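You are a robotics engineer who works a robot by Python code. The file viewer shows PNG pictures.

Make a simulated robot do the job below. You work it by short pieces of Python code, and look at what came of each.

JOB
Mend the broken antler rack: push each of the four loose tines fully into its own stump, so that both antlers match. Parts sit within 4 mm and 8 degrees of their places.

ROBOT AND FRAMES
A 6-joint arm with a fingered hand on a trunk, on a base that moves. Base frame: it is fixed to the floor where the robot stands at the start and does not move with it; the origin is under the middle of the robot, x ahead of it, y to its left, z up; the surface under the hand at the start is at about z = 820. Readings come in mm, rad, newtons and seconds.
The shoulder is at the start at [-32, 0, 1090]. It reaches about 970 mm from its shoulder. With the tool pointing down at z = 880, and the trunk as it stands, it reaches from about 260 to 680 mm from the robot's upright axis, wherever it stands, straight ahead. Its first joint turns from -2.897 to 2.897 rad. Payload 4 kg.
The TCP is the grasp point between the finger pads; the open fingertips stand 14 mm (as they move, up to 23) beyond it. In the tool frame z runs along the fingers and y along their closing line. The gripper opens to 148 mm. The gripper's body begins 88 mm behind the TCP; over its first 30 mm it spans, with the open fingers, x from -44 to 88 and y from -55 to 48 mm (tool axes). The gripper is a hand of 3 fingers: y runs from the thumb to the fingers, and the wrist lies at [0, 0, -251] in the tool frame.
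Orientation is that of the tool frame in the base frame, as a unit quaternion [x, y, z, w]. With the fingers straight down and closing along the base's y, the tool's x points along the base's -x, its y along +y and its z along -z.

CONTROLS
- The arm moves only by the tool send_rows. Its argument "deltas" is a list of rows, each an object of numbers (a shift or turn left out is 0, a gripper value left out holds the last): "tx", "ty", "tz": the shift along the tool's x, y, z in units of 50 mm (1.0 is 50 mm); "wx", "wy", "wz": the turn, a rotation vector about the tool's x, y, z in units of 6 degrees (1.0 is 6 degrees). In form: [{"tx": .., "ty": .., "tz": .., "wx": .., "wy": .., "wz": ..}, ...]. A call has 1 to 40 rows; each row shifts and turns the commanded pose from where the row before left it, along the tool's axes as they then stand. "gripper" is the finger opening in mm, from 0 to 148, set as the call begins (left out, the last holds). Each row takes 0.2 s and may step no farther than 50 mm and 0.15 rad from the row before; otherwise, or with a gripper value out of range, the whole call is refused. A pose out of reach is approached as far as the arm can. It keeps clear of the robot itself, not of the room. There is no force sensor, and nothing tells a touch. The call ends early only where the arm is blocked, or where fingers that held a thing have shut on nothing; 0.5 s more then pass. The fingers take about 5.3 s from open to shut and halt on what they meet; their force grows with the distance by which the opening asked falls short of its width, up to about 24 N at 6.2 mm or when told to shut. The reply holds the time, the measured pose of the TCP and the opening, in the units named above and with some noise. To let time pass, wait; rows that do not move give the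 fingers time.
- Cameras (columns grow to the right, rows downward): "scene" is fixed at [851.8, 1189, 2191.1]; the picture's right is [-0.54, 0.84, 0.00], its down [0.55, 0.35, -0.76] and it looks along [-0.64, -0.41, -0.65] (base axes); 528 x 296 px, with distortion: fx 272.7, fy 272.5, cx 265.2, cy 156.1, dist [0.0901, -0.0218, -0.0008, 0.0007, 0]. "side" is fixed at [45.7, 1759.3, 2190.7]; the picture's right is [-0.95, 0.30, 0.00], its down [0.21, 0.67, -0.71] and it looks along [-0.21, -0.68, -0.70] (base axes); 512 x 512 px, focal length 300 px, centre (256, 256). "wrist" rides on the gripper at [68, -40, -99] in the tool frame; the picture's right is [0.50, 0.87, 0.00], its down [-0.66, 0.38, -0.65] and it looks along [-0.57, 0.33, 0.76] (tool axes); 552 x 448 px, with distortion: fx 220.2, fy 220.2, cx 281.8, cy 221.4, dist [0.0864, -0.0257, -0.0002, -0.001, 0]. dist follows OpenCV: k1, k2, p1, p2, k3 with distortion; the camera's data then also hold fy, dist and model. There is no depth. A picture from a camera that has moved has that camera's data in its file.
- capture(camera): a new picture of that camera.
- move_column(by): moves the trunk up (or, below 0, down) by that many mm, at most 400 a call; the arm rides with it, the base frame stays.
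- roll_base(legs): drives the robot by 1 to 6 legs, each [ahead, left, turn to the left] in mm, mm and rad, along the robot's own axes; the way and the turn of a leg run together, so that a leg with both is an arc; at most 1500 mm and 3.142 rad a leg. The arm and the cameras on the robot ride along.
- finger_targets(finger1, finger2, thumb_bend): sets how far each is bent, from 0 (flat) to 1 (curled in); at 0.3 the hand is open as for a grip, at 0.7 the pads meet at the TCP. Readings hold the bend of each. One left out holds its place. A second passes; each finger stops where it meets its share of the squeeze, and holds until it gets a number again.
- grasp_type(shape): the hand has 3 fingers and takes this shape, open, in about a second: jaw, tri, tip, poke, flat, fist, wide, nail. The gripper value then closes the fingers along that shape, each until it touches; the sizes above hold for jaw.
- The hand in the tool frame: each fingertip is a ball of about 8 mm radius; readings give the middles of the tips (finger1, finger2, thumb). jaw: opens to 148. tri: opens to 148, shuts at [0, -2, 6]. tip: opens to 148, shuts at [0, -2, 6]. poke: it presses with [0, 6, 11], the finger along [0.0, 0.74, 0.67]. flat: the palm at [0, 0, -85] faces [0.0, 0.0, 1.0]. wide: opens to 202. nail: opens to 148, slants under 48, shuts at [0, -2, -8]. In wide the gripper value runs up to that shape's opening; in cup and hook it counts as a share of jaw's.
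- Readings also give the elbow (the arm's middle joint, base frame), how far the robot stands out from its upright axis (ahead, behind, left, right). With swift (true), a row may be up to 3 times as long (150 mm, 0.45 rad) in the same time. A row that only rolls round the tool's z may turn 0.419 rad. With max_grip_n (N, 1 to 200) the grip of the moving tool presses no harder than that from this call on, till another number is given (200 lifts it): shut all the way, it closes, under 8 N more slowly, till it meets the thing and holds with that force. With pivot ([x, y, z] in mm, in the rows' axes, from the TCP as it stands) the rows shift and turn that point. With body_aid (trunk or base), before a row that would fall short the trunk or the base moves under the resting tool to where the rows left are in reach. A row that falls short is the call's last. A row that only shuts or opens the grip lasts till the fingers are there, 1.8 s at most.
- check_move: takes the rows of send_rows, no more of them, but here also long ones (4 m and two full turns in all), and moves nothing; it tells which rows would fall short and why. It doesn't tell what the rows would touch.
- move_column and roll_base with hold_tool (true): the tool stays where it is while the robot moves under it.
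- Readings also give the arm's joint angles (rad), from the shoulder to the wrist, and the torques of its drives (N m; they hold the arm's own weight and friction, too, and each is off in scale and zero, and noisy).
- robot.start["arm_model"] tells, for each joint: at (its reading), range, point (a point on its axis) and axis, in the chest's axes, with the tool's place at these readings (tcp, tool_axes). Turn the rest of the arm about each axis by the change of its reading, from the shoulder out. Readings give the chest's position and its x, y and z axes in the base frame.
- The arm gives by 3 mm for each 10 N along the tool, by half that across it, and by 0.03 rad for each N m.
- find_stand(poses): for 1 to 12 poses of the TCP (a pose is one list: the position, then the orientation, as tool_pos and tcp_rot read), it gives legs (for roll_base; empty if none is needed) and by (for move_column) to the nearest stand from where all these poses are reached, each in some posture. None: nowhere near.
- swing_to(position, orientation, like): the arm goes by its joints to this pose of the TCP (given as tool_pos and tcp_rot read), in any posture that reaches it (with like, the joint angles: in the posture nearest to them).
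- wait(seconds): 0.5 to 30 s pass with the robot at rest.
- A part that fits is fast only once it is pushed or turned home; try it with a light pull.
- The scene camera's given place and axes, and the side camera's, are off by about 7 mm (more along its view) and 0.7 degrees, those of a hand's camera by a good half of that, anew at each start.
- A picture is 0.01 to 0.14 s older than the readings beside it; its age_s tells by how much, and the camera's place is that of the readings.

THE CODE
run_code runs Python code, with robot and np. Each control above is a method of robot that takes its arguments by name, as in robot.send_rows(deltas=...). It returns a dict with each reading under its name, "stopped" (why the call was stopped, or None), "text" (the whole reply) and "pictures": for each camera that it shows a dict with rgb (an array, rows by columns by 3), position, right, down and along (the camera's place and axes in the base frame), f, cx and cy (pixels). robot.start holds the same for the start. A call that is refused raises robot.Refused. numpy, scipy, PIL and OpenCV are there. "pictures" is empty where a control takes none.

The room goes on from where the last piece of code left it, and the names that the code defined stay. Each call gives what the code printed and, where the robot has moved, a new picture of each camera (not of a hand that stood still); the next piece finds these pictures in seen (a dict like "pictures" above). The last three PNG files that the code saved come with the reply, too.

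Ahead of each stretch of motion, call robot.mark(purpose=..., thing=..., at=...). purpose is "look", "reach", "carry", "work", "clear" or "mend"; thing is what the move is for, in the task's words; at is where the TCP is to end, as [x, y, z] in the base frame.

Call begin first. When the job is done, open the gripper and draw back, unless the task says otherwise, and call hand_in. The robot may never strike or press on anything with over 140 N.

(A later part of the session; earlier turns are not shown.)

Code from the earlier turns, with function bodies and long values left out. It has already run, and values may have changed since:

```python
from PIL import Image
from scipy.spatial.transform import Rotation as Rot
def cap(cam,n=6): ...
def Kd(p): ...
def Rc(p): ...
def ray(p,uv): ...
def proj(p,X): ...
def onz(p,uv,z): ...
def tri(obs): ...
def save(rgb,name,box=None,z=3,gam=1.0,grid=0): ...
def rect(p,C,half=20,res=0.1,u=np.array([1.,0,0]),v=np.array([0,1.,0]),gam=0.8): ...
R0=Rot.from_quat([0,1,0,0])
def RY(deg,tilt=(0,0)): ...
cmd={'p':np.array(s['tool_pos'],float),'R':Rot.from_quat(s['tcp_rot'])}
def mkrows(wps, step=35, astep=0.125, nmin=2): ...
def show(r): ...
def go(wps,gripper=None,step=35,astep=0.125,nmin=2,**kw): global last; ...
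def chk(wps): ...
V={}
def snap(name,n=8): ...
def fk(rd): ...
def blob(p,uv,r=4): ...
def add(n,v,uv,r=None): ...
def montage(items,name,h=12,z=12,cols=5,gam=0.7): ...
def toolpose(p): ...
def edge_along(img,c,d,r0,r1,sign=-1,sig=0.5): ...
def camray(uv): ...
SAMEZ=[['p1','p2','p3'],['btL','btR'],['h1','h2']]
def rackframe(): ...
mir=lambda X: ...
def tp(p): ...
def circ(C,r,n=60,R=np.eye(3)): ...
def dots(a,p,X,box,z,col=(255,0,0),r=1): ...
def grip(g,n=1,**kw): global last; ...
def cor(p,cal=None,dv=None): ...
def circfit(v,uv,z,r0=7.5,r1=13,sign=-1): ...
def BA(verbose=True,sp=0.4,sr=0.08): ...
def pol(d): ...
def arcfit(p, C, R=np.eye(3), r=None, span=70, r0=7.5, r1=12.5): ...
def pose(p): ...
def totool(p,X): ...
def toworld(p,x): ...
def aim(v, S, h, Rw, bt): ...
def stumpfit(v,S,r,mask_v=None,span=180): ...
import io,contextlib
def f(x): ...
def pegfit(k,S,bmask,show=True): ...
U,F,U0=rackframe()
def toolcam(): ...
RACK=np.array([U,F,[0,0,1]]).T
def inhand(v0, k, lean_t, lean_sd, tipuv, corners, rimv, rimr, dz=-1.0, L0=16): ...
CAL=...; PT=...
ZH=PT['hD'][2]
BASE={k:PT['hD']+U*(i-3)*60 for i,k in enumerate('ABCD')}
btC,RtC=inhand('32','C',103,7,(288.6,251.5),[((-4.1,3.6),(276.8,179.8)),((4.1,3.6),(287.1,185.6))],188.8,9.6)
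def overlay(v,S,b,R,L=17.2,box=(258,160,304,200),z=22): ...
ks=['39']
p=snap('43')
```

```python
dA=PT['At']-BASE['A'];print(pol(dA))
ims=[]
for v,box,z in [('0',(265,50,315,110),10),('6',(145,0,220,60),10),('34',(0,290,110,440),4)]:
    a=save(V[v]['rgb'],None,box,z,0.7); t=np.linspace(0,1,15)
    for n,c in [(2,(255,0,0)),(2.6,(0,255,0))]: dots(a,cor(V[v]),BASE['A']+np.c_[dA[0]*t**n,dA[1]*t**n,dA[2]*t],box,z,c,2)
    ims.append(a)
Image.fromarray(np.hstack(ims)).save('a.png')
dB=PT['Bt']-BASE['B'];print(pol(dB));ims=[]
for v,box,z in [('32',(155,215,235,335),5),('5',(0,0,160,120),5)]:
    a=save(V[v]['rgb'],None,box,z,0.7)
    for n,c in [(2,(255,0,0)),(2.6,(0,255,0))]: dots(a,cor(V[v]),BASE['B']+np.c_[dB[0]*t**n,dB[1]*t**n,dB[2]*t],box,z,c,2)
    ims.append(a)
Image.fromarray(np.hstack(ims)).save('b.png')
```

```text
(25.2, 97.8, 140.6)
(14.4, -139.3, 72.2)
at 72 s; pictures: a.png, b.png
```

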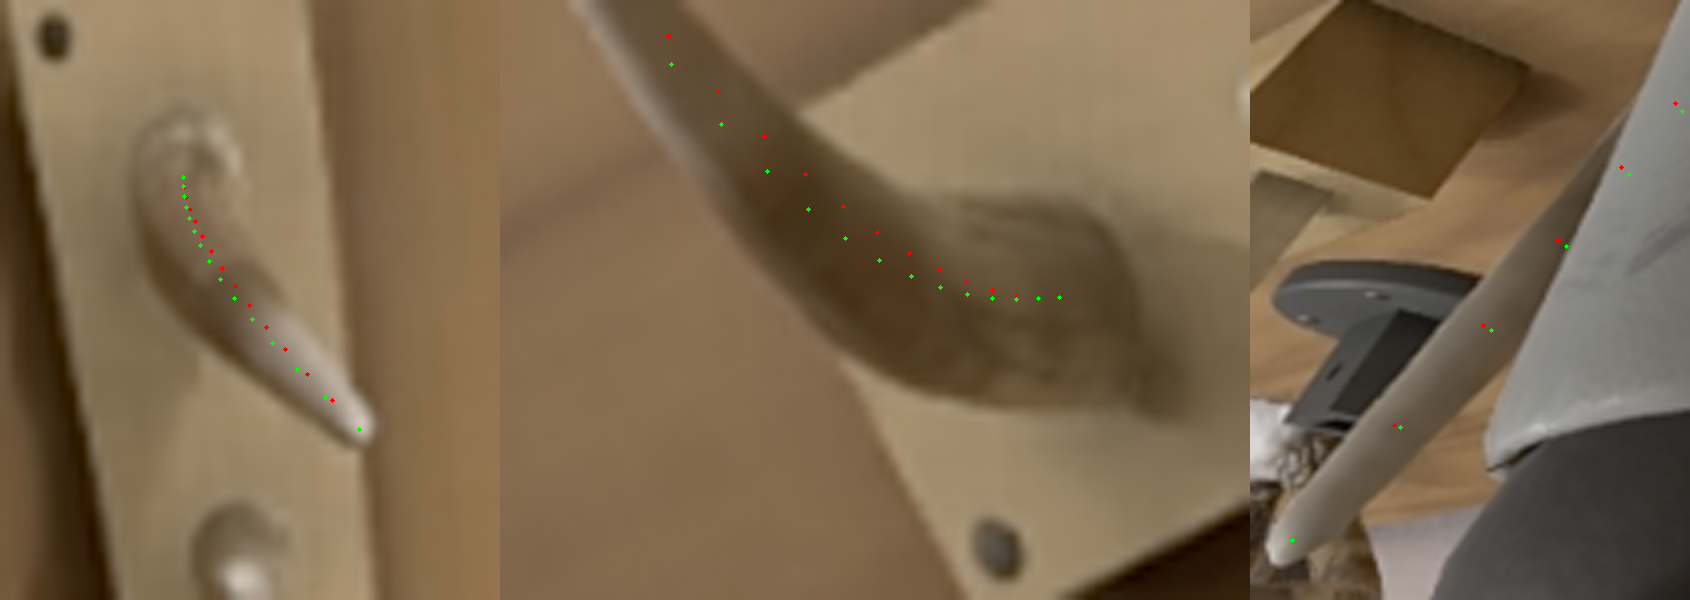

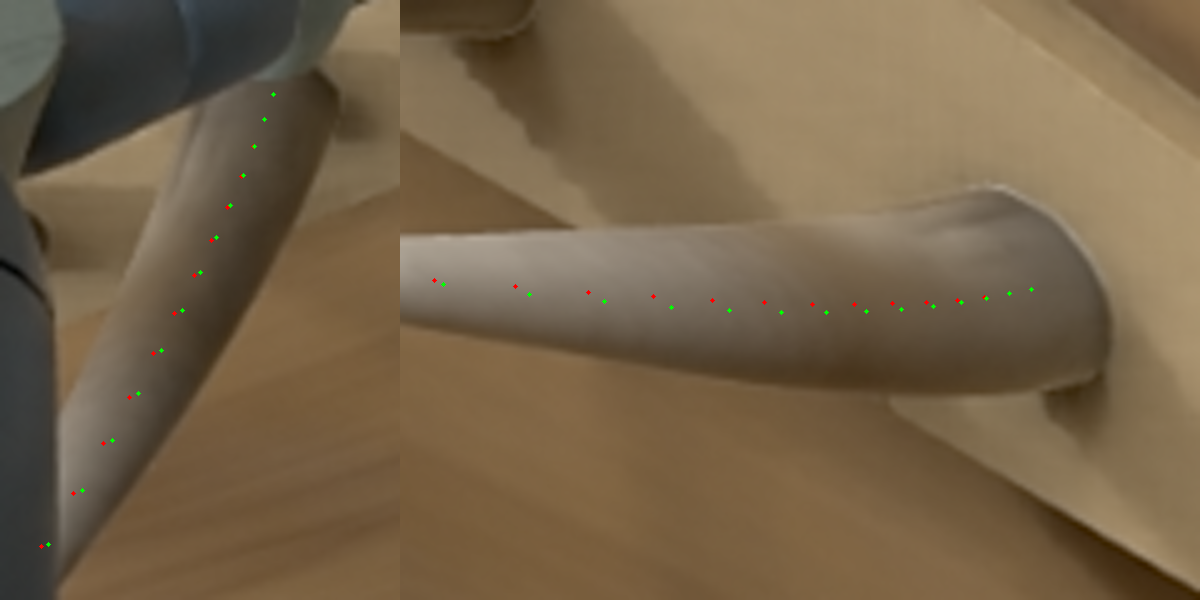

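```python
RgA=RY(-62.5,(-7.43,-1.04)); up=-RgA.apply([0,0,1]); print(up)
GA=BASE['A']+np.r_[dA[:2]*(60/140.6)**2.35,60]+5.5*up
print(GA,'tip in tool',RgA.inv().apply(PT['At']-GA),'B tip',RgA.inv().apply(PT['Bt']-GA))
wp=[([455,-215,1100],RY(-52)),([335,-130,1085],RY(-60,(-6,-1))),(GA+up*118,RgA)]
chk(wp+[(GA,RgA)])
robot.mark(purpose='reach',thing='loose tine (longest)',at=[float(x) for x in GA.round()])
r=go(wp,gripper=42,step=38)
p=snap('44');tp(p); a=save(p['rgb'],None,(140,60,420,280),5,0.7,10)
for k in 'AB': dots(a,cor(p),circ(BASE[k],10.5),(140,60),5); dots(a,cor(p),PT[k+'t'],(140,60),5,r=2)
Image.fromarray(a).save('w.png')
```

```text
[-0.018  0.129  0.991]
[ 301.362 -131.512  911.123] tip in tool [ 10.392   3.746 -77.261] B tip [ 5.622 42.664 -9.371]
every row is in reach
fingertips at the last pose, as now bent (base frame): [[302.0, -106.0, 901.0], [323.0, -146.0, 907.0], [278.0, -143.0, 906.0]]
t 74.3 stopped None pos [299.4, -114.0, 1029.0] err [0.17 2.25 0.89] rerr [ 0.18 -0.05  0.22] open 42.2
  tips [[25.8, 14.0, 5.3], [-25.4, 15.4, 5.6], [0.0, -28.7, 6.6]] 
  q [0.276, -0.14, 0.0, 2.231, -0.098, 0.846, -0.693] tau [0.76, -8.69, -0.14, -6.93, -0.06, 0.02, -0.01] chest [-63.1, 0.3, 1093.4] [4.0, -2.8, 0.001]
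44 cam in tool [ 68.337 -39.948 -98.394]
tool [ 298.79 -114.21 1028.16] vs cmd [-0.43  2.04  0.05] [0.25 0.12 0.24]
at 74 s; pictures: scene, wrist, side, w.png
```

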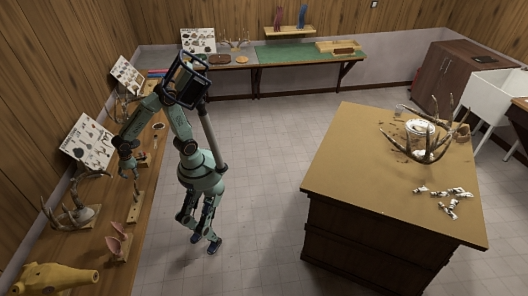

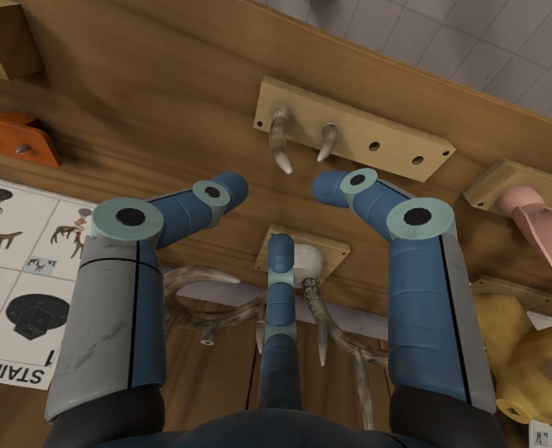

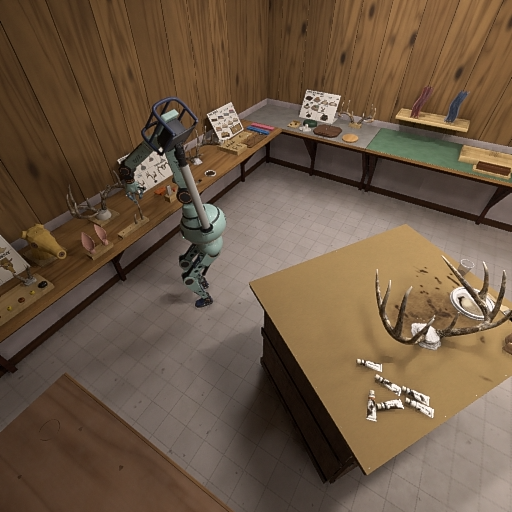

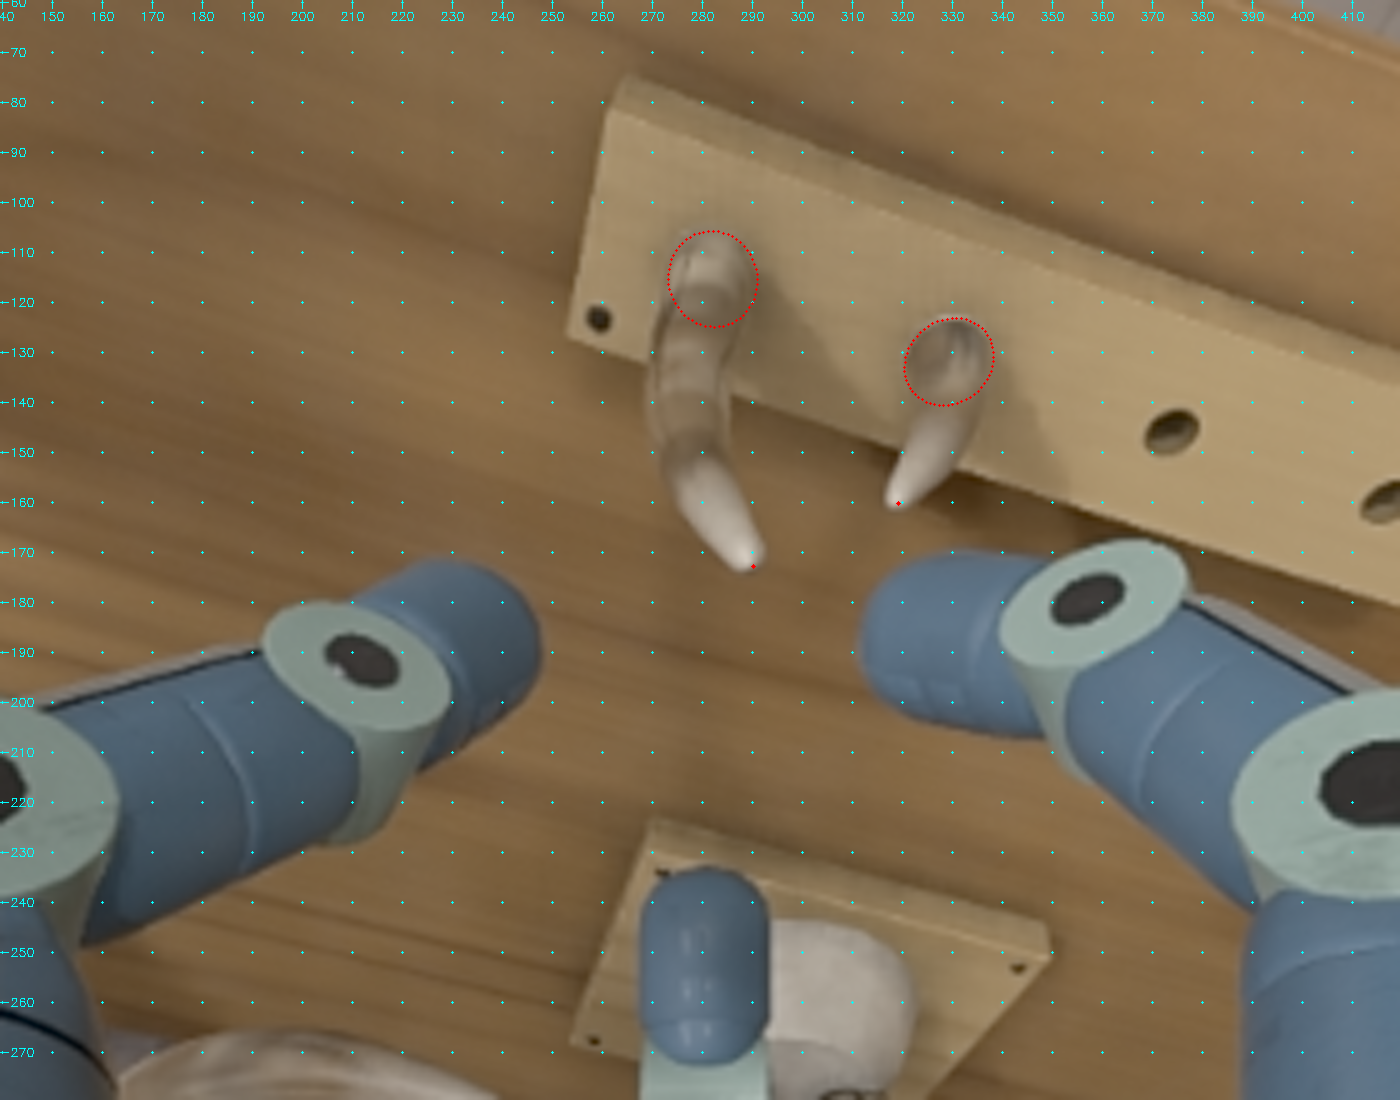

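```python
def auto(v,items):
    for n,r_ in items:
        uv=proj(cor(V[v]),PT[n])[0]
        if n in('hC','hD'): add(n,v,circfit(v,uv,ZH,4.0,8.5,1))
        elif n[0]=='s': add(n,v,circfit(v,uv,PT[n][2]))
        else: add(n,v,uv,r_)
def reBA():
    global CAL,PT,ZH,BASE
    old=PT
    b=io.StringIO()
    with contextlib.redirect_stdout(b): CAL,PT=BA(False,sp=0.8,sr=0.06)
    print('\n'.join(l for l in b.getvalue().split('\n') if l and not l.endswith('{}')))
    PT={**old,**PT}; ZH=PT['hD'][2]; BASE={k:PT['hD']+U*(i-3)*60 for i,k in enumerate('ABCD')}
PT['hC']=BASE['C']; SAMEZ.append(['hC','hD'])
auto('44',[('h1',4.5),('h2',4),('hC',0),('hD',0),('p2',2.8),('p4',2.3)])
add('At','44',(288.7,170.2));add('Bt','44',(319,159))
for n in ['L1','btR']: print(n,proj(cor(V['44']),PT[n]))
reBA()
dA=PT['At']-BASE['A'];print(pol(dA),pol(PT['Bt']-BASE['B']),BASE['A'],(PT['h1']+PT['h2'])/2-90*U,V['44']['dv'])
GA=BASE['A']+np.r_[dA[:2]*(61/140.6)**2.35,61]+5.5*up;print(GA)
r=go([(GA+up*70+[0,2,0],RgA),(GA+[0.3,0,0.5],RgA)],step=26)
p=snap('45');tp(p); box=(180,110,400,400);a=save(p['rgb'],None,box,4,0.7,10)
for k in 'AB': dots(a,cor(p),circ(BASE[k],10.5),box,4); dots(a,cor(p),PT[k+'t'],box,4,r=2)
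t=np.linspace(0,1,15);dots(a,cor(p),BASE['A']+np.c_[dA[0]*t**2.35,dA[1]*t**2.35,dA[2]*t],box,4,(0,255,0),2);dots(a,toolcam(),[0,0,5.5],box,4,(255,255,0),3)
Image.fromarray(a).save('w.png')
montage([(n,'44',proj(cor(V['44']),PT[n])[0]) for n in ['L1','btR','At','Bt']],'m.png',12,12)
```

```text
44 circle [391.45 -57.1  845.67] r 6.2 rms 0.16
44 circle [436.73 -17.83 845.67] r 6.18 rms 0.17
L1 [[322.599 365.642]]
btR [[238.711 282.933]]
cal [ 2.403  0.162  3.281 -0.347 -0.144  0.158] sd [0.347 0.258 1.026 0.057 0.067 0.056] fing [ 0.962  0.853 -0.488  1.295 -0.172  0.758 -0.014] 0.14506948431390923
Bt [ 336.46 -105.72  917.77] [0.4 0.4 1.2] {'6': [-0.5, -0.0]}
(24.7, 98.1, 139.7) (14.2, -138.4, 71.7) [ 301.661 -135.464  846.111] [ 302.158 -135.645  845.889] [ 1.008  0.016  0.532 -0.02  -0.019  0.023]
[ 301.075 -131.311  912.564]
t 76.0 stopped None pos [301.1, -131.3, 912.7] err [-0.27  0.01 -0.36] rerr [0.24 0.05 0.22] open 42.2
  tips [[25.8, 14.0, 5.3], [-25.4, 15.4, 5.6], [0.0, -28.7, 6.6]] 
  q [0.305, 0.113, 0.0, 2.342, -0.143, 0.482, -0.66] tau [1.18, -10.87, -0.16, -4.71, -0.19, -0.11, 0.03] chest [-63.1, 0.3, 1093.4] [4.0, -2.8, 0.001]
45 cam in tool [ 68.642 -38.375 -99.13 ]
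tool [ 301.96 -130.17  912.51] vs cmd [ 0.59  1.14 -0.55] [0.34 0.17 0.41]
at 76 s; pictures: scene, wrist, side, w.png, m.png
```

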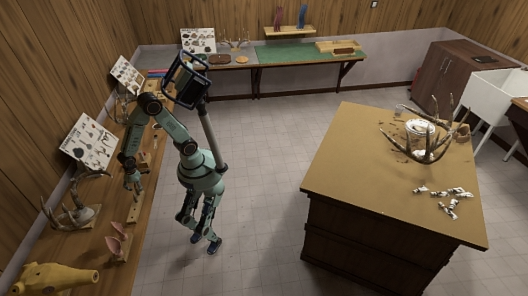

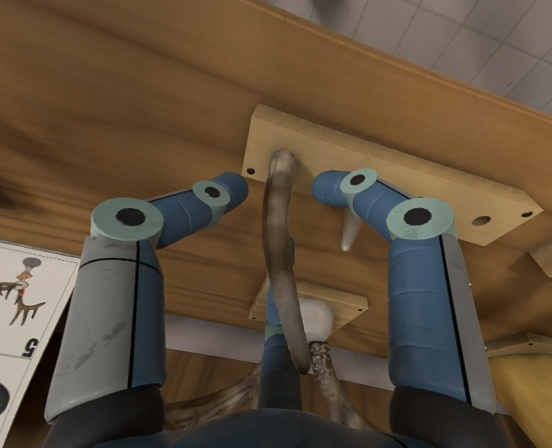

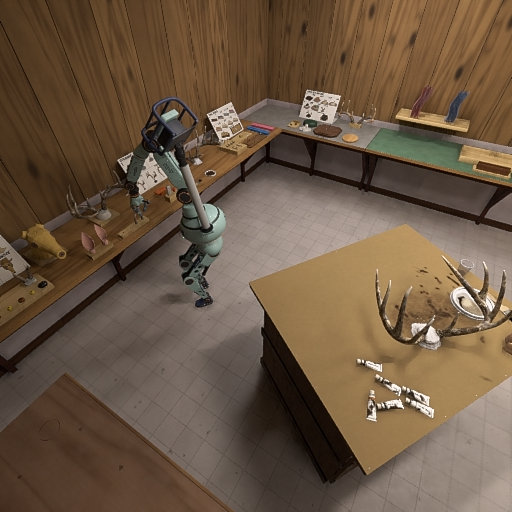

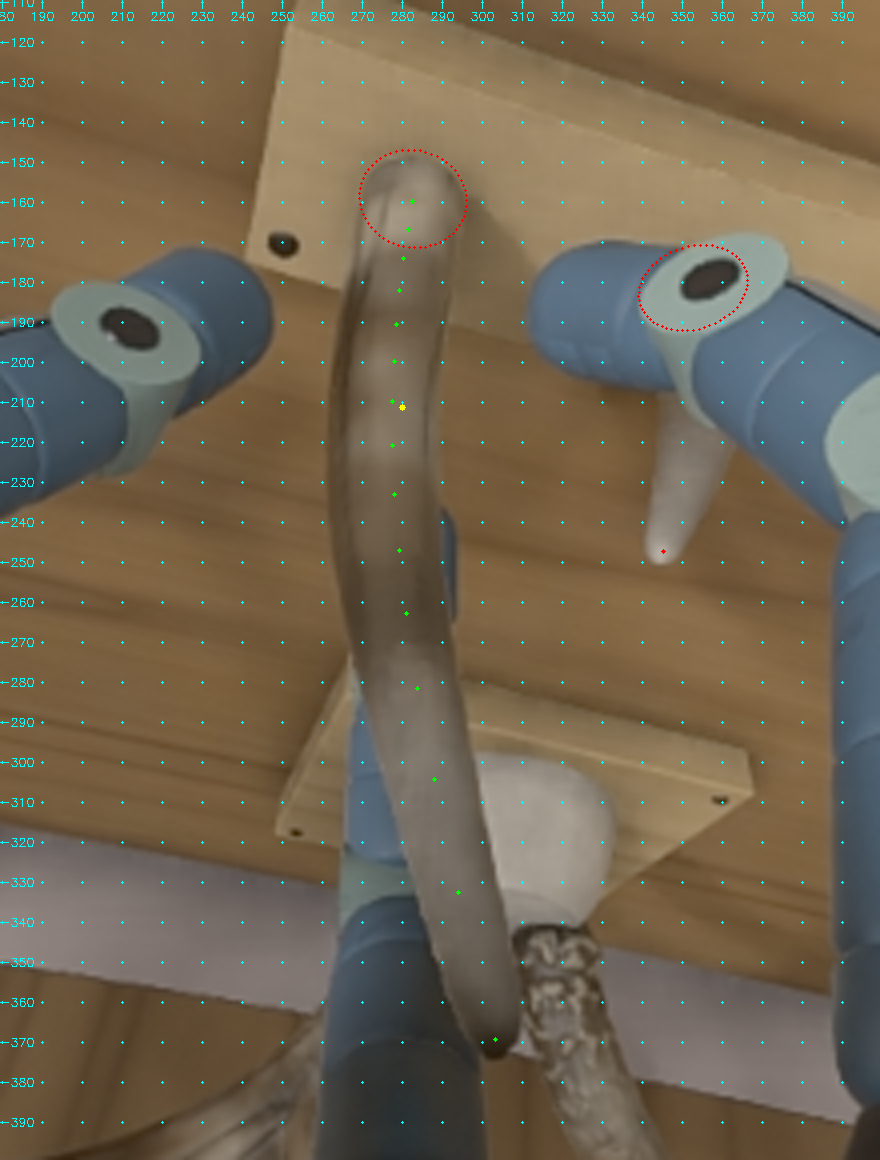

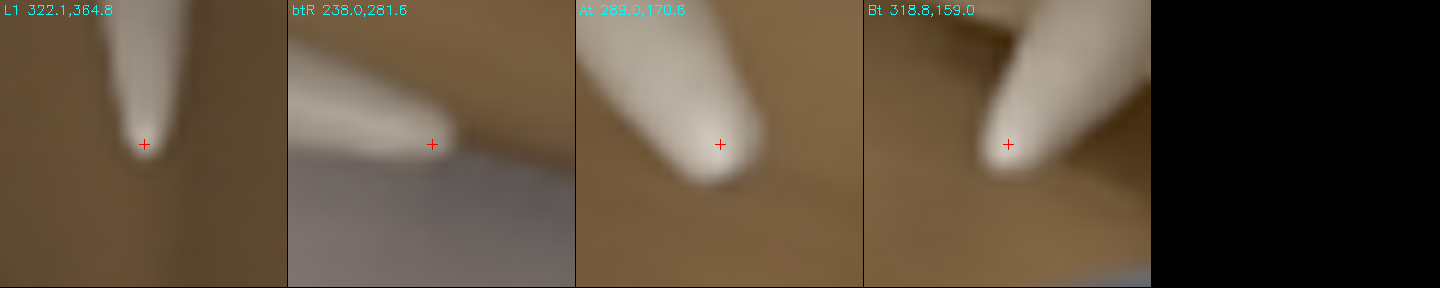

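```python
auto('45',[('h1',6),('h2',6.5),('hD',0),('p2',3.3),('p4',2.8)]);add('At','45',(302.8,368.6));add('Bt','45',(344.8,247))
reBA(); print(pol(PT['At']-BASE['A']),V['45']['dv'])
q=cmd['p']-2.5*Rc(cor(V['45']))[:,0]
r=go([(q,RgA)],gripper=0,nmin=2)
r=grip(0)
p=snap('46');tp(p)
robot.mark(purpose='carry',thing='loose tine (longest)',at=[495,-377,1105])
r=go([(cmd['p']+[0,0,42],cmd['R'])],step=9)
p=snap('47');tp(p)
Image.fromarray(np.hstack([save(V[k]['rgb'],None,(245,115,325,390),5,0.7,10) for k in ['45','46','47']])).save('a.png')
Image.fromarray(np.hstack([save(np.clip((V[k]['rgb']-50)*2,0,255),None,(264,130,302,170),18,1,5) for k in ['45','47']])).save('b.png')
```

```text
45 circle [437.23 -18.43 846.11] r 6.19 rms 0.12
cal [ 2.467  0.132  3.205 -0.359 -0.145  0.155] sd [0.341 0.253 1.016 0.056 0.065 0.055] fing [ 0.97   0.911 -0.522  1.332 -0.206  0.782 -0.047] 0.14599362623297477
Bt [ 336.46 -105.81  917.65] [0.3 0.4 1.1] {'6': [-0.5, 0.0]}
(24.7, 98.4, 140.1) [-0.472  0.368  0.405 -0.031 -0.031 -0.042]
t 76.9 stopped None pos [301.4, -133.6, 912.1] err [ 1.37 -0.19 -1.2 ] rerr [0.24 0.05 0.22] open 19.7
  tips [[15.1, 8.5, 5.8], [-17.8, 9.9, 6.5], [0.2, -17.8, 6.0]] 
  q [0.316, 0.115, 0.0, 2.344, -0.14, 0.478, -0.672] tau [0.41, -11.33, -0.15, -4.91, -0.18, -0.01, 0.07] chest [-63.1, 0.3, 1093.4] [4.0, -2.8, 0.001]
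t 77.7 stopped None pos [301.4, -133.5, 912.0] err [ 1.37 -0.09 -1.3 ] rerr [0.24 0.05 0.22] open 15.2
  tips [[11.2, 6.1, 4.6], [-14.0, 7.1, 5.7], [0.3, -12.2, 4.6]] 
  q [0.314, 0.115, 0.0, 2.344, -0.14, 0.478, -0.672] tau [0.86, -11.51, -0.15, -4.91, -0.05, -0.06, -0.02] chest [-63.0, 0.3, 1093.4] [4.0, -2.8, 0.001]
46 cam in tool [  70.174  -40.126 -101.254]
tool [ 299.93 -131.67  913.84] vs cmd [-0.11  1.74  0.54] [0.35 0.14 0.31]
t 79.2 stopped None pos [298.0, -131.1, 955.1] err [-2.03  2.31 -0.2 ] rerr [ 0.28 -0.1   0.38] open 14.7
  tips [[11.2, 6.1, 4.6], [-14.0, 7.1, 5.7], [-0.2, -12.2, 4.7]] 
  q [0.319, 0.012, 0.0, 2.316, -0.11, 0.609, -0.71] tau [0.86, -9.73, -0.13, -6.01, -0.13, -0.04, 0.0] chest [-63.1, 0.3, 1093.4] [4.0, -2.8, 0.001]
47 cam in tool [ 68.133 -38.192 -99.313]
tool [ 298.97 -130.49  955.05] vs cmd [-1.07  2.92 -0.26] [0.42 0.08 0.36]
at 79 s; pictures: scene, wrist, side, a.png, b.png
```

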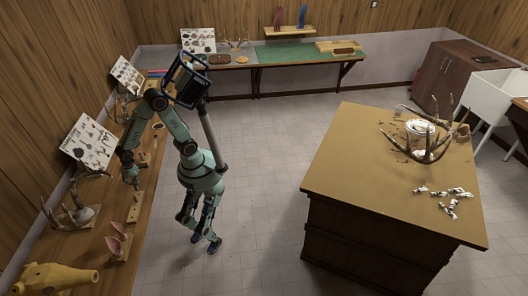

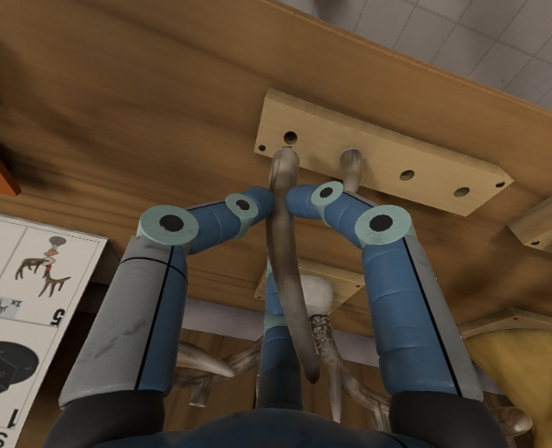

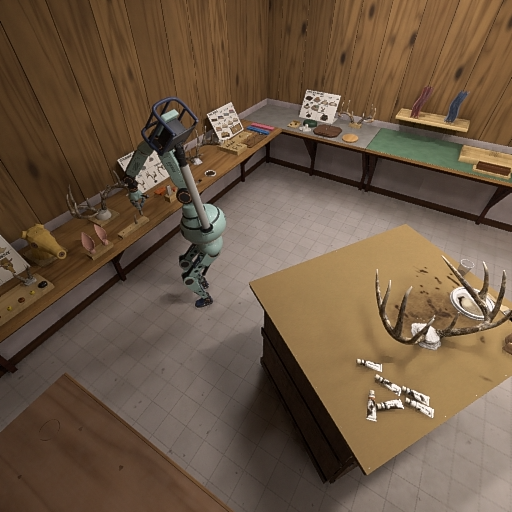

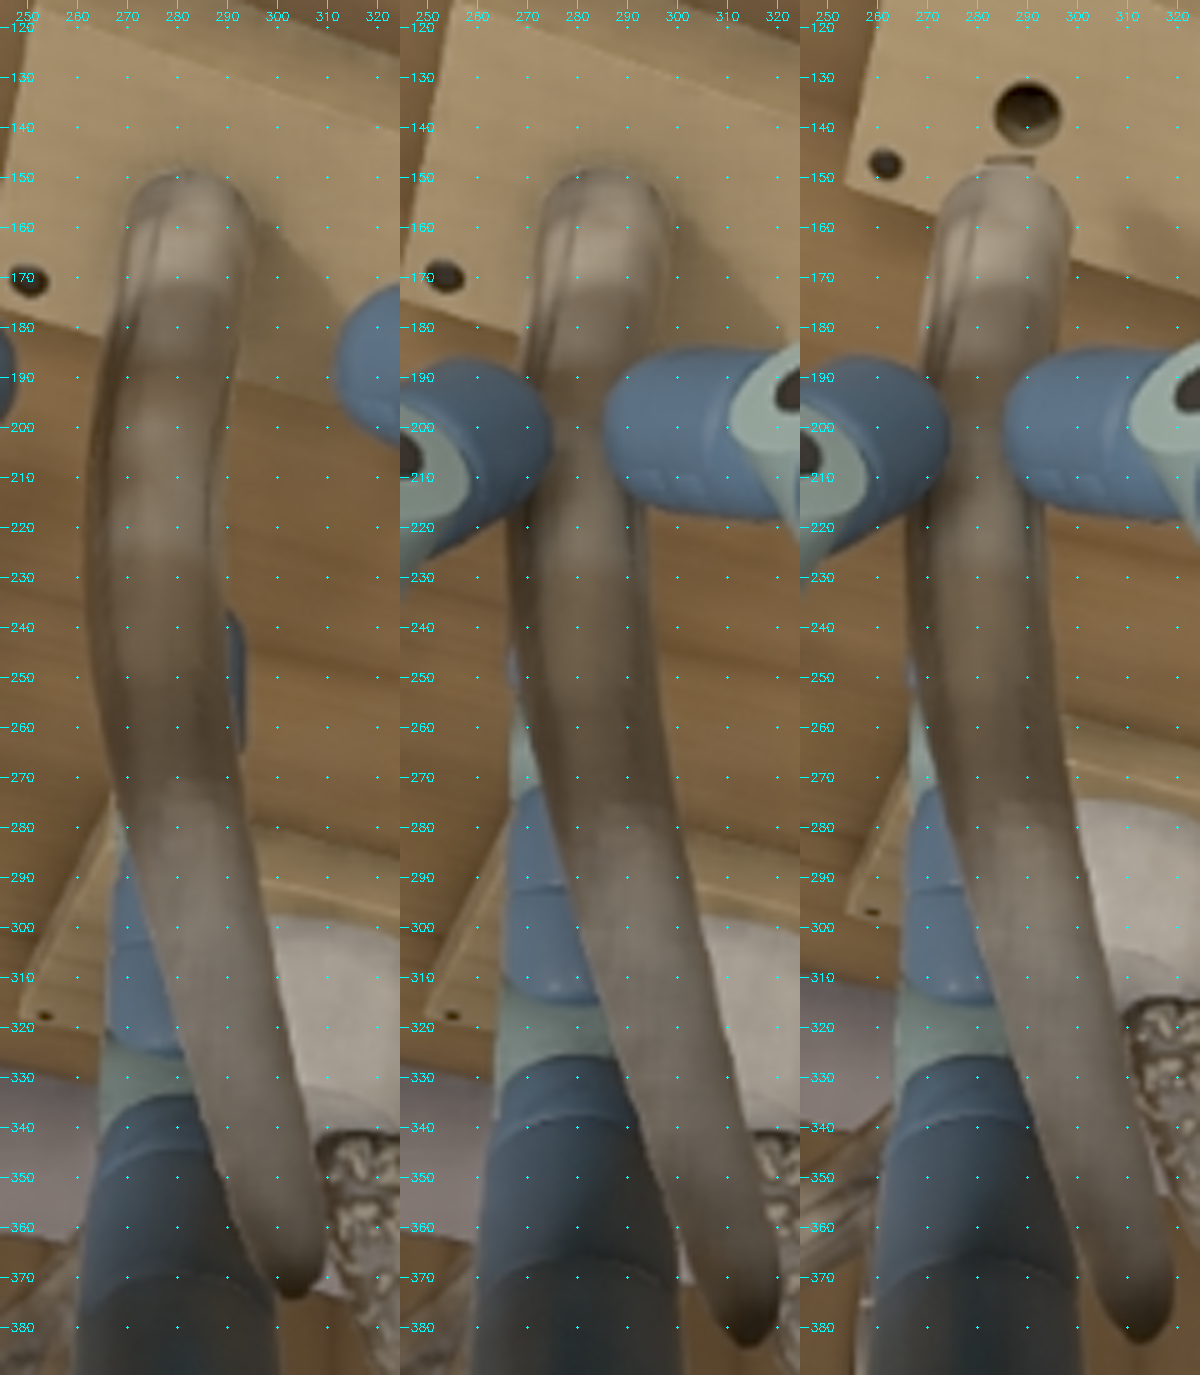

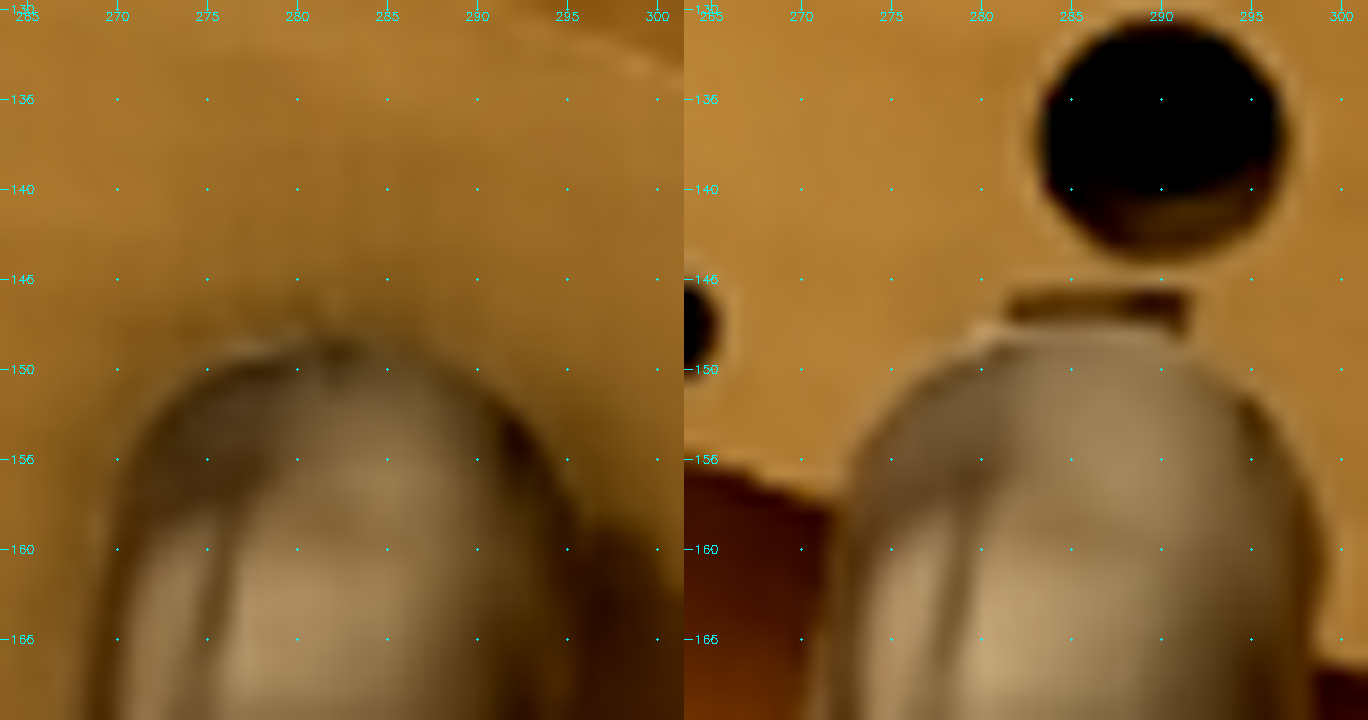

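```python
btA,RtA=inhand('45','A',77.3,3,(312.3,377.3),[((-4.1,3.6),(281.6,145.6)),((4.1,3.6),(291.5,145.6))],147.4,10.7)
RwA=Rot.from_matrix(RACK@RtA.T); print(btA,(RwA*R0.inv()).as_euler('zyx',degrees=True))
T2=PT['s2']-RwA.apply(btA);print(T2)
Dd=mir(PT['L3'])-PT['s3']
for t in (0.7,0.85,1.0):
    x=RwA.inv().apply(PT['s3']+Dd*[t**2.35,t**2.35,t]-T2);print('D in tool',x)
wp=[([318,-134,1100],cmd['R']),([430,-200,1170],RY(-72,(-7.4,0))),(T2+[3,50,88],RwA),(T2+[0,2,60],RwA),(T2+[0,0,34],RwA)]
chk(wp+[(T2-[0,0,10],RwA)])
robot.mark(purpose='carry',thing='loose tine (longest)',at=[float(x) for x in (T2+[0,0,20]).round()])
r=go(wp,step=33)
p=snap('48');tp(p)
Image.fromarray(np.hstack([save(V[k]['rgb'],None,(245,115,325,390),5,0.7,10) for k in ['47','48']])).save('a.png')
S=stumpfit('48',PT['s2'],10.85,span=120)
Image.fromarray(overlay('48',S,btA,RtA,16.5,box=(264,124,310,164))).save('b.png')
```

```text
x [ 1.2   1.35 -1.09  0.47  1.43 -0.8  78.06 15.8 ] sd [0.3 0.3 0.7 0.5 1.  2.1 2.3 0.8] res [-0.  -0.  -0.3  0.   0.1 -0.1  0.1 -0.1 -0.3  0.3 -0.1  0.8  0.9]
[ 4.011  1.915 66.177] [-81.738   0.311  -7.946]
[ 492.989 -376.72  1082.216]
D in tool [ 16.552 -78.553 -21.382]
D in tool [ 18.803 -76.129 -37.758]
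D in tool [ 22.243 -72.945 -54.315]
every row is in reach
fingertips at the last pose, as now bent (base frame): [[496.0, -365.0, 1065.0], [501.0, -389.0, 1068.0], [479.0, -379.0, 1067.0]]
t 83.1 stopped None pos [490.1, -374.8, 1116.1] err [-2.89  1.92 -0.12] rerr [-0.04 -0.09 -0.18] open 14.9
  tips [[11.2, 6.1, 4.6], [-14.0, 7.1, 5.7], [-0.8, -12.3, 4.8]] 
  q [0.625, 0.597, 0.0, 0.892, -0.023, 1.447, -0.754] tau [1.74, -22.19, -0.08, -7.47, -0.26, -0.17, 0.07] chest [-63.0, 0.3, 1093.4] [4.0, -2.8, 0.001]
48 cam in tool [ 67.802 -39.412 -99.817]
tool [ 490.13 -375.14 1116.81] vs cmd [-2.86  1.58  0.59] [ 0.01  0.05 -0.13]
stump [ 493.22 -382.45 1016.08] vs [-0.73 -0.79  0.  ] rms 0.11
peg end - mouth [-2.21  2.39 18.09]
at 83 s; pictures: scene, wrist, side, a.png, b.png
```

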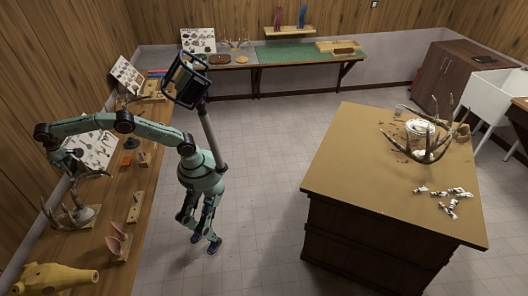

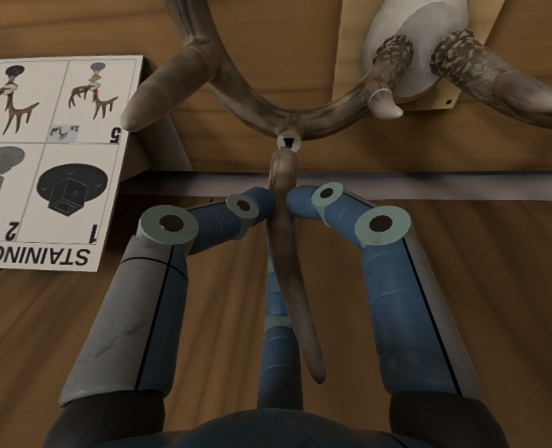

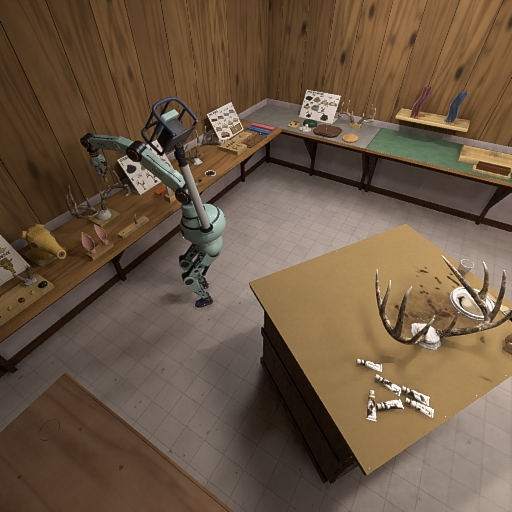

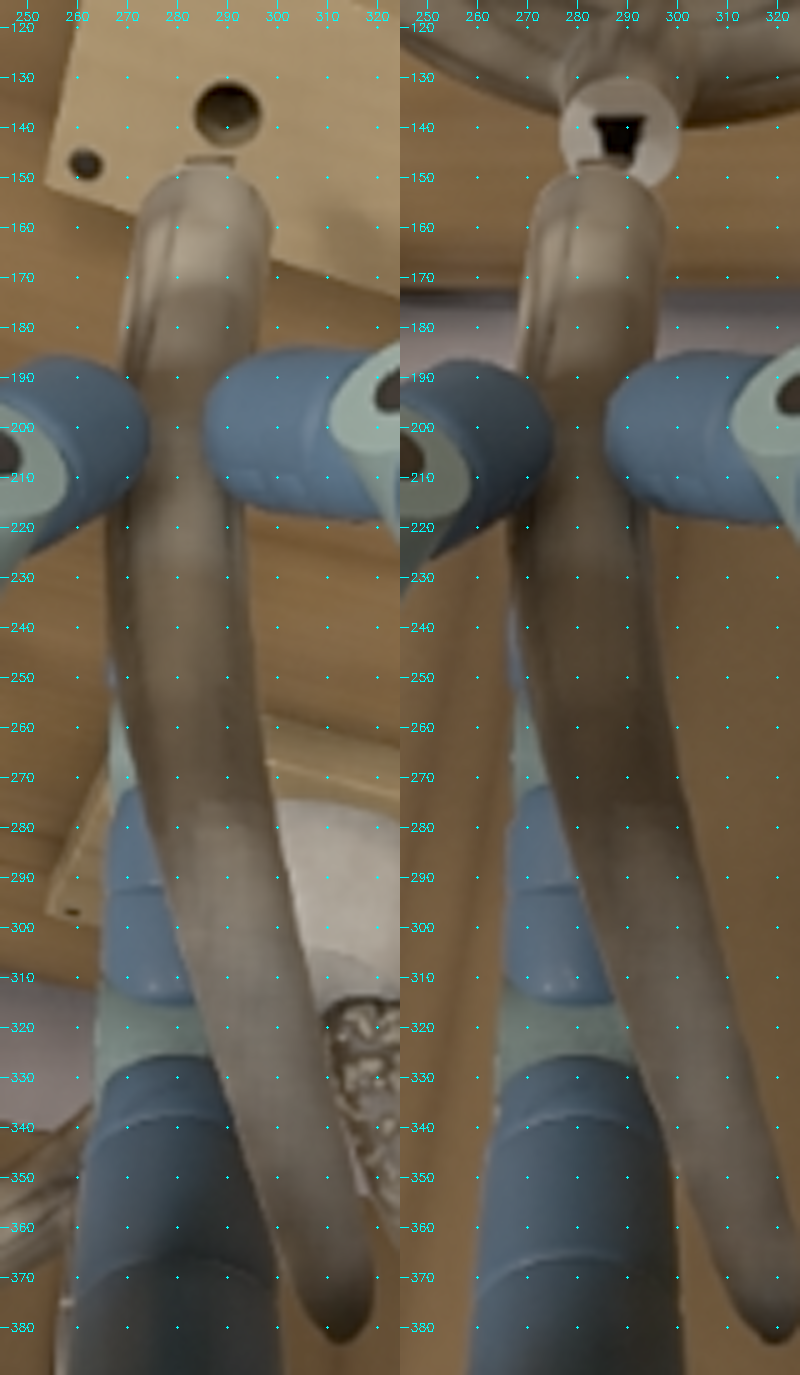

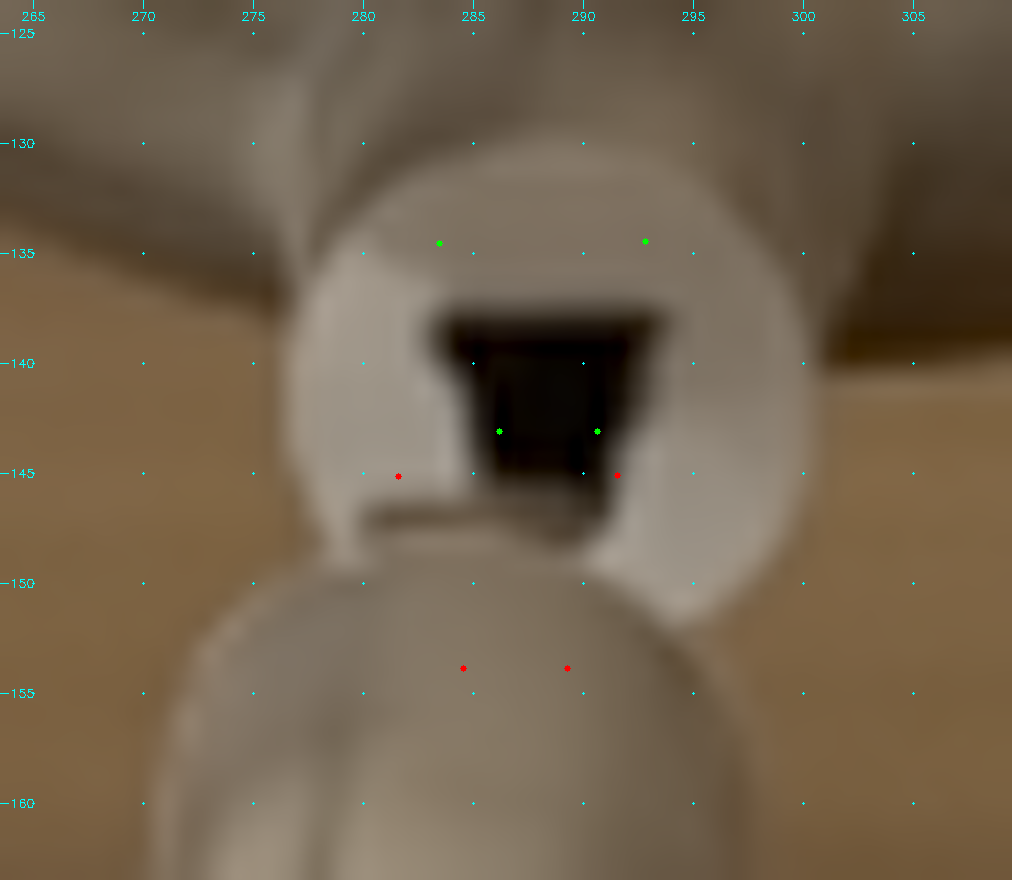

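```python
add('s2','48',proj(cor(V['48']),S)[0]);auto('48',[('p3',5)]);reBA();print(V['48']['dv'],PT['s2'])
btA,RtA=inhand('45','A',77.3,3,(319.3,377.4),[((-4.1,3.6),(280.1,145.9)),((4.1,3.6),(290.1,145.8))],147.6,10.7)
RwA=Rot.from_matrix(RACK@RtA.T); print(btA,(RwA*R0.inv()).as_euler('zyx',degrees=True))
T2=PT['s2']-RwA.apply(btA)
w=aim('48',PT['s2'],20.5,RwA,btA); q=0.65*w[0]+0.35*(T2+[0.8,-0.6,21]); print(w[0],T2,q)
r=go([(q,RwA)],step=5)
p=snap('49');tp(p)
S=stumpfit('49',PT['s2'],10.85,span=95)
Image.fromarray(overlay('49',S,btA,RtA,16,box=(264,128,310,168))).save('b.png')
Image.fromarray(np.hstack([save(V[k]['rgb'],None,(250,125,340,390),4,0.7,10) for k in ['48','49']])).save('a.png')
```

```text
cal [ 2.502  0.143  3.137 -0.37  -0.159  0.174] sd [0.334 0.25  1.004 0.054 0.064 0.053] fing [ 0.977  0.916 -0.606  1.349 -0.278  0.793 -0.124] 0.14336580234696372
Bt [ 336.44 -105.79  917.71] [0.3 0.4 1.1] {'6': [-0.5, 0.0]}
[ 0.697  0.383 -0.474 -0.006 -0.013 -0.013] [ 493.89  -381.922 1015.989]
x [ 0.75  0.67 -1.12 -0.42  2.18 -0.76 78.06 15.58] sd [0.3 0.3 0.7 0.5 1.  2.1 2.3 0.8] res [-0.  -0.  -0.1  0.1 -0.  -0.2  0.1 -0.2 -0.3  0.3 -0.3  0.5  0.4]
[ 3.493  1.257 66.052] [-81.986  -0.68   -7.357]
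[ 494.507 -379.017 1102.313] [ 492.348 -377.07  1081.949] [ 494.031 -378.546 1102.535]
t 84.2 stopped None pos [492.3, -378.8, 1101.6] err [-1.73 -0.25 -0.94] rerr [-0.18  0.4   0.04] open 14.4
  tips [[11.0, 7.3, 5.5], [-14.0, 7.1, 5.7], [-0.8, -12.3, 4.8]] 
  q [0.63, 0.602, 0.0, 0.922, -0.009, 1.405, -0.759] tau [2.36, -22.17, -0.09, -7.54, -0.13, -0.16, 0.02] chest [-63.0, 0.2, 1093.4] [4.0, -2.8, 0.001]
49 cam in tool [ 69.308 -39.619 -99.475]
tool [ 492.06 -377.71 1101.83] vs cmd [-1.97  0.84 -0.71] [-0.07  0.38  0.02]
stump [ 492.98 -381.93 1015.99] vs [-0.91 -0.01  0.  ] rms 0.21
peg end - mouth [ 0.08 -0.73  3.88]
at 84 s; pictures: scene, wrist, side, b.png, a.png
```

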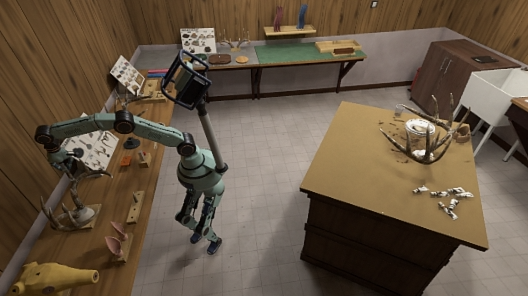

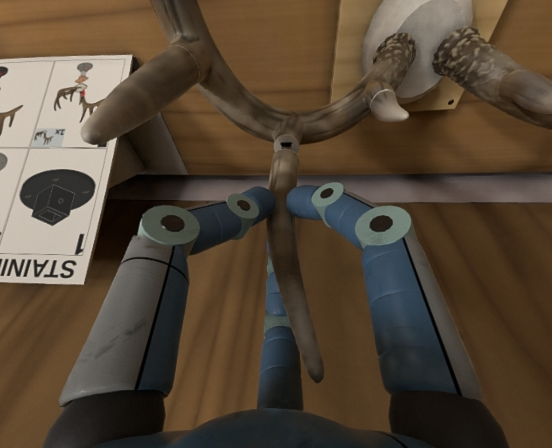

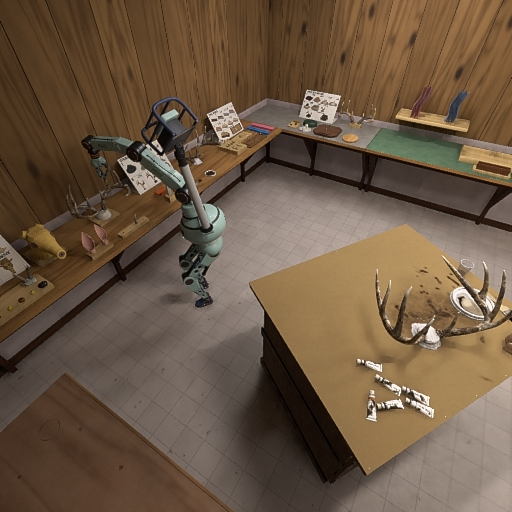

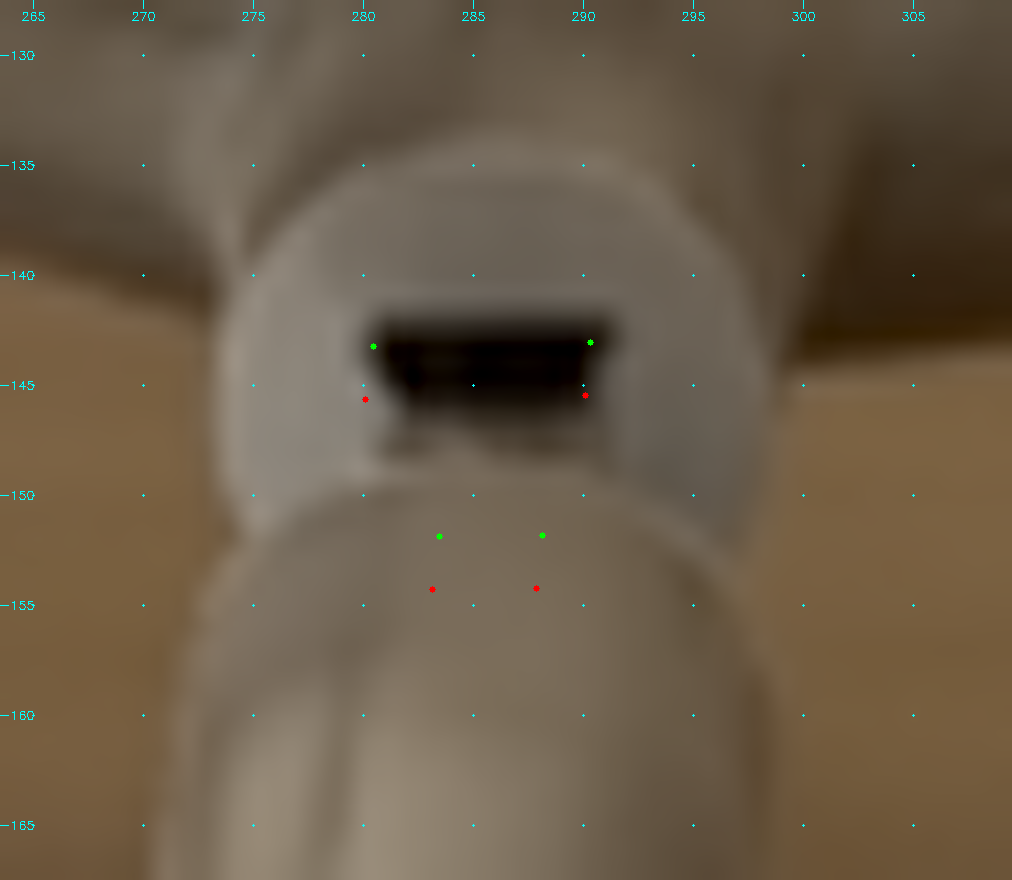

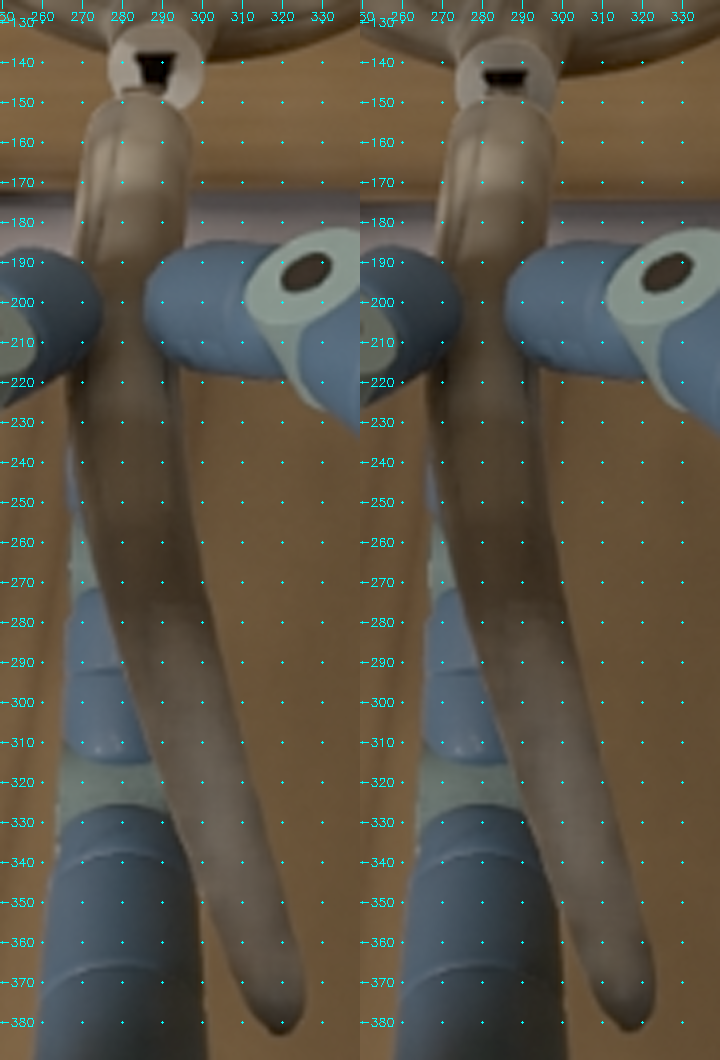

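```python
robot.mark(purpose='work',thing='loose tine (longest) into its stump',at=[float(x) for x in T2.round()])
r=go([(cmd['p']+0.9*F+[0,0,-2],cmd['R']),(cmd['p']+0.9*F+[0,0,-10],cmd['R'])],step=2.5)
p=snap('50');tp(p)
Image.fromarray(overlay('50',PT['s2'],btA,RtA,16,box=(264,128,310,168))).save('b.png')
Image.fromarray(np.hstack([save(V[k]['rgb'],None,(250,125,340,400),4,0.7,10) for k in ['49','50']])).save('a.png')
```

```text
t 85.7 stopped None pos [492.5, -377.6, 1091.2] err [-0.94  0.26 -1.34] rerr [-0.18  0.4   0.04] open 14.3
  tips [[11.0, 7.3, 5.5], [-13.9, 9.4, 4.4], [-0.8, -12.3, 4.8]] 
  q [0.627, 0.6, 0.0, 0.953, -0.009, 1.375, -0.756] tau [1.92, -22.39, -0.12, -7.57, -0.08, -0.18, 0.05] chest [-63.0, 0.2, 1093.4] [4.0, -2.8, 0.001]
50 cam in tool [  68.507  -40.031 -100.574]
tool [ 491.96 -377.24 1092.66] vs cmd [-1.48  0.63  0.12] [-0.07  0.34 -0.02]
peg end - mouth [-0.87 -0.26 -5.3 ]
at 86 s; pictures: scene, wrist, side, b.png, a.png
```

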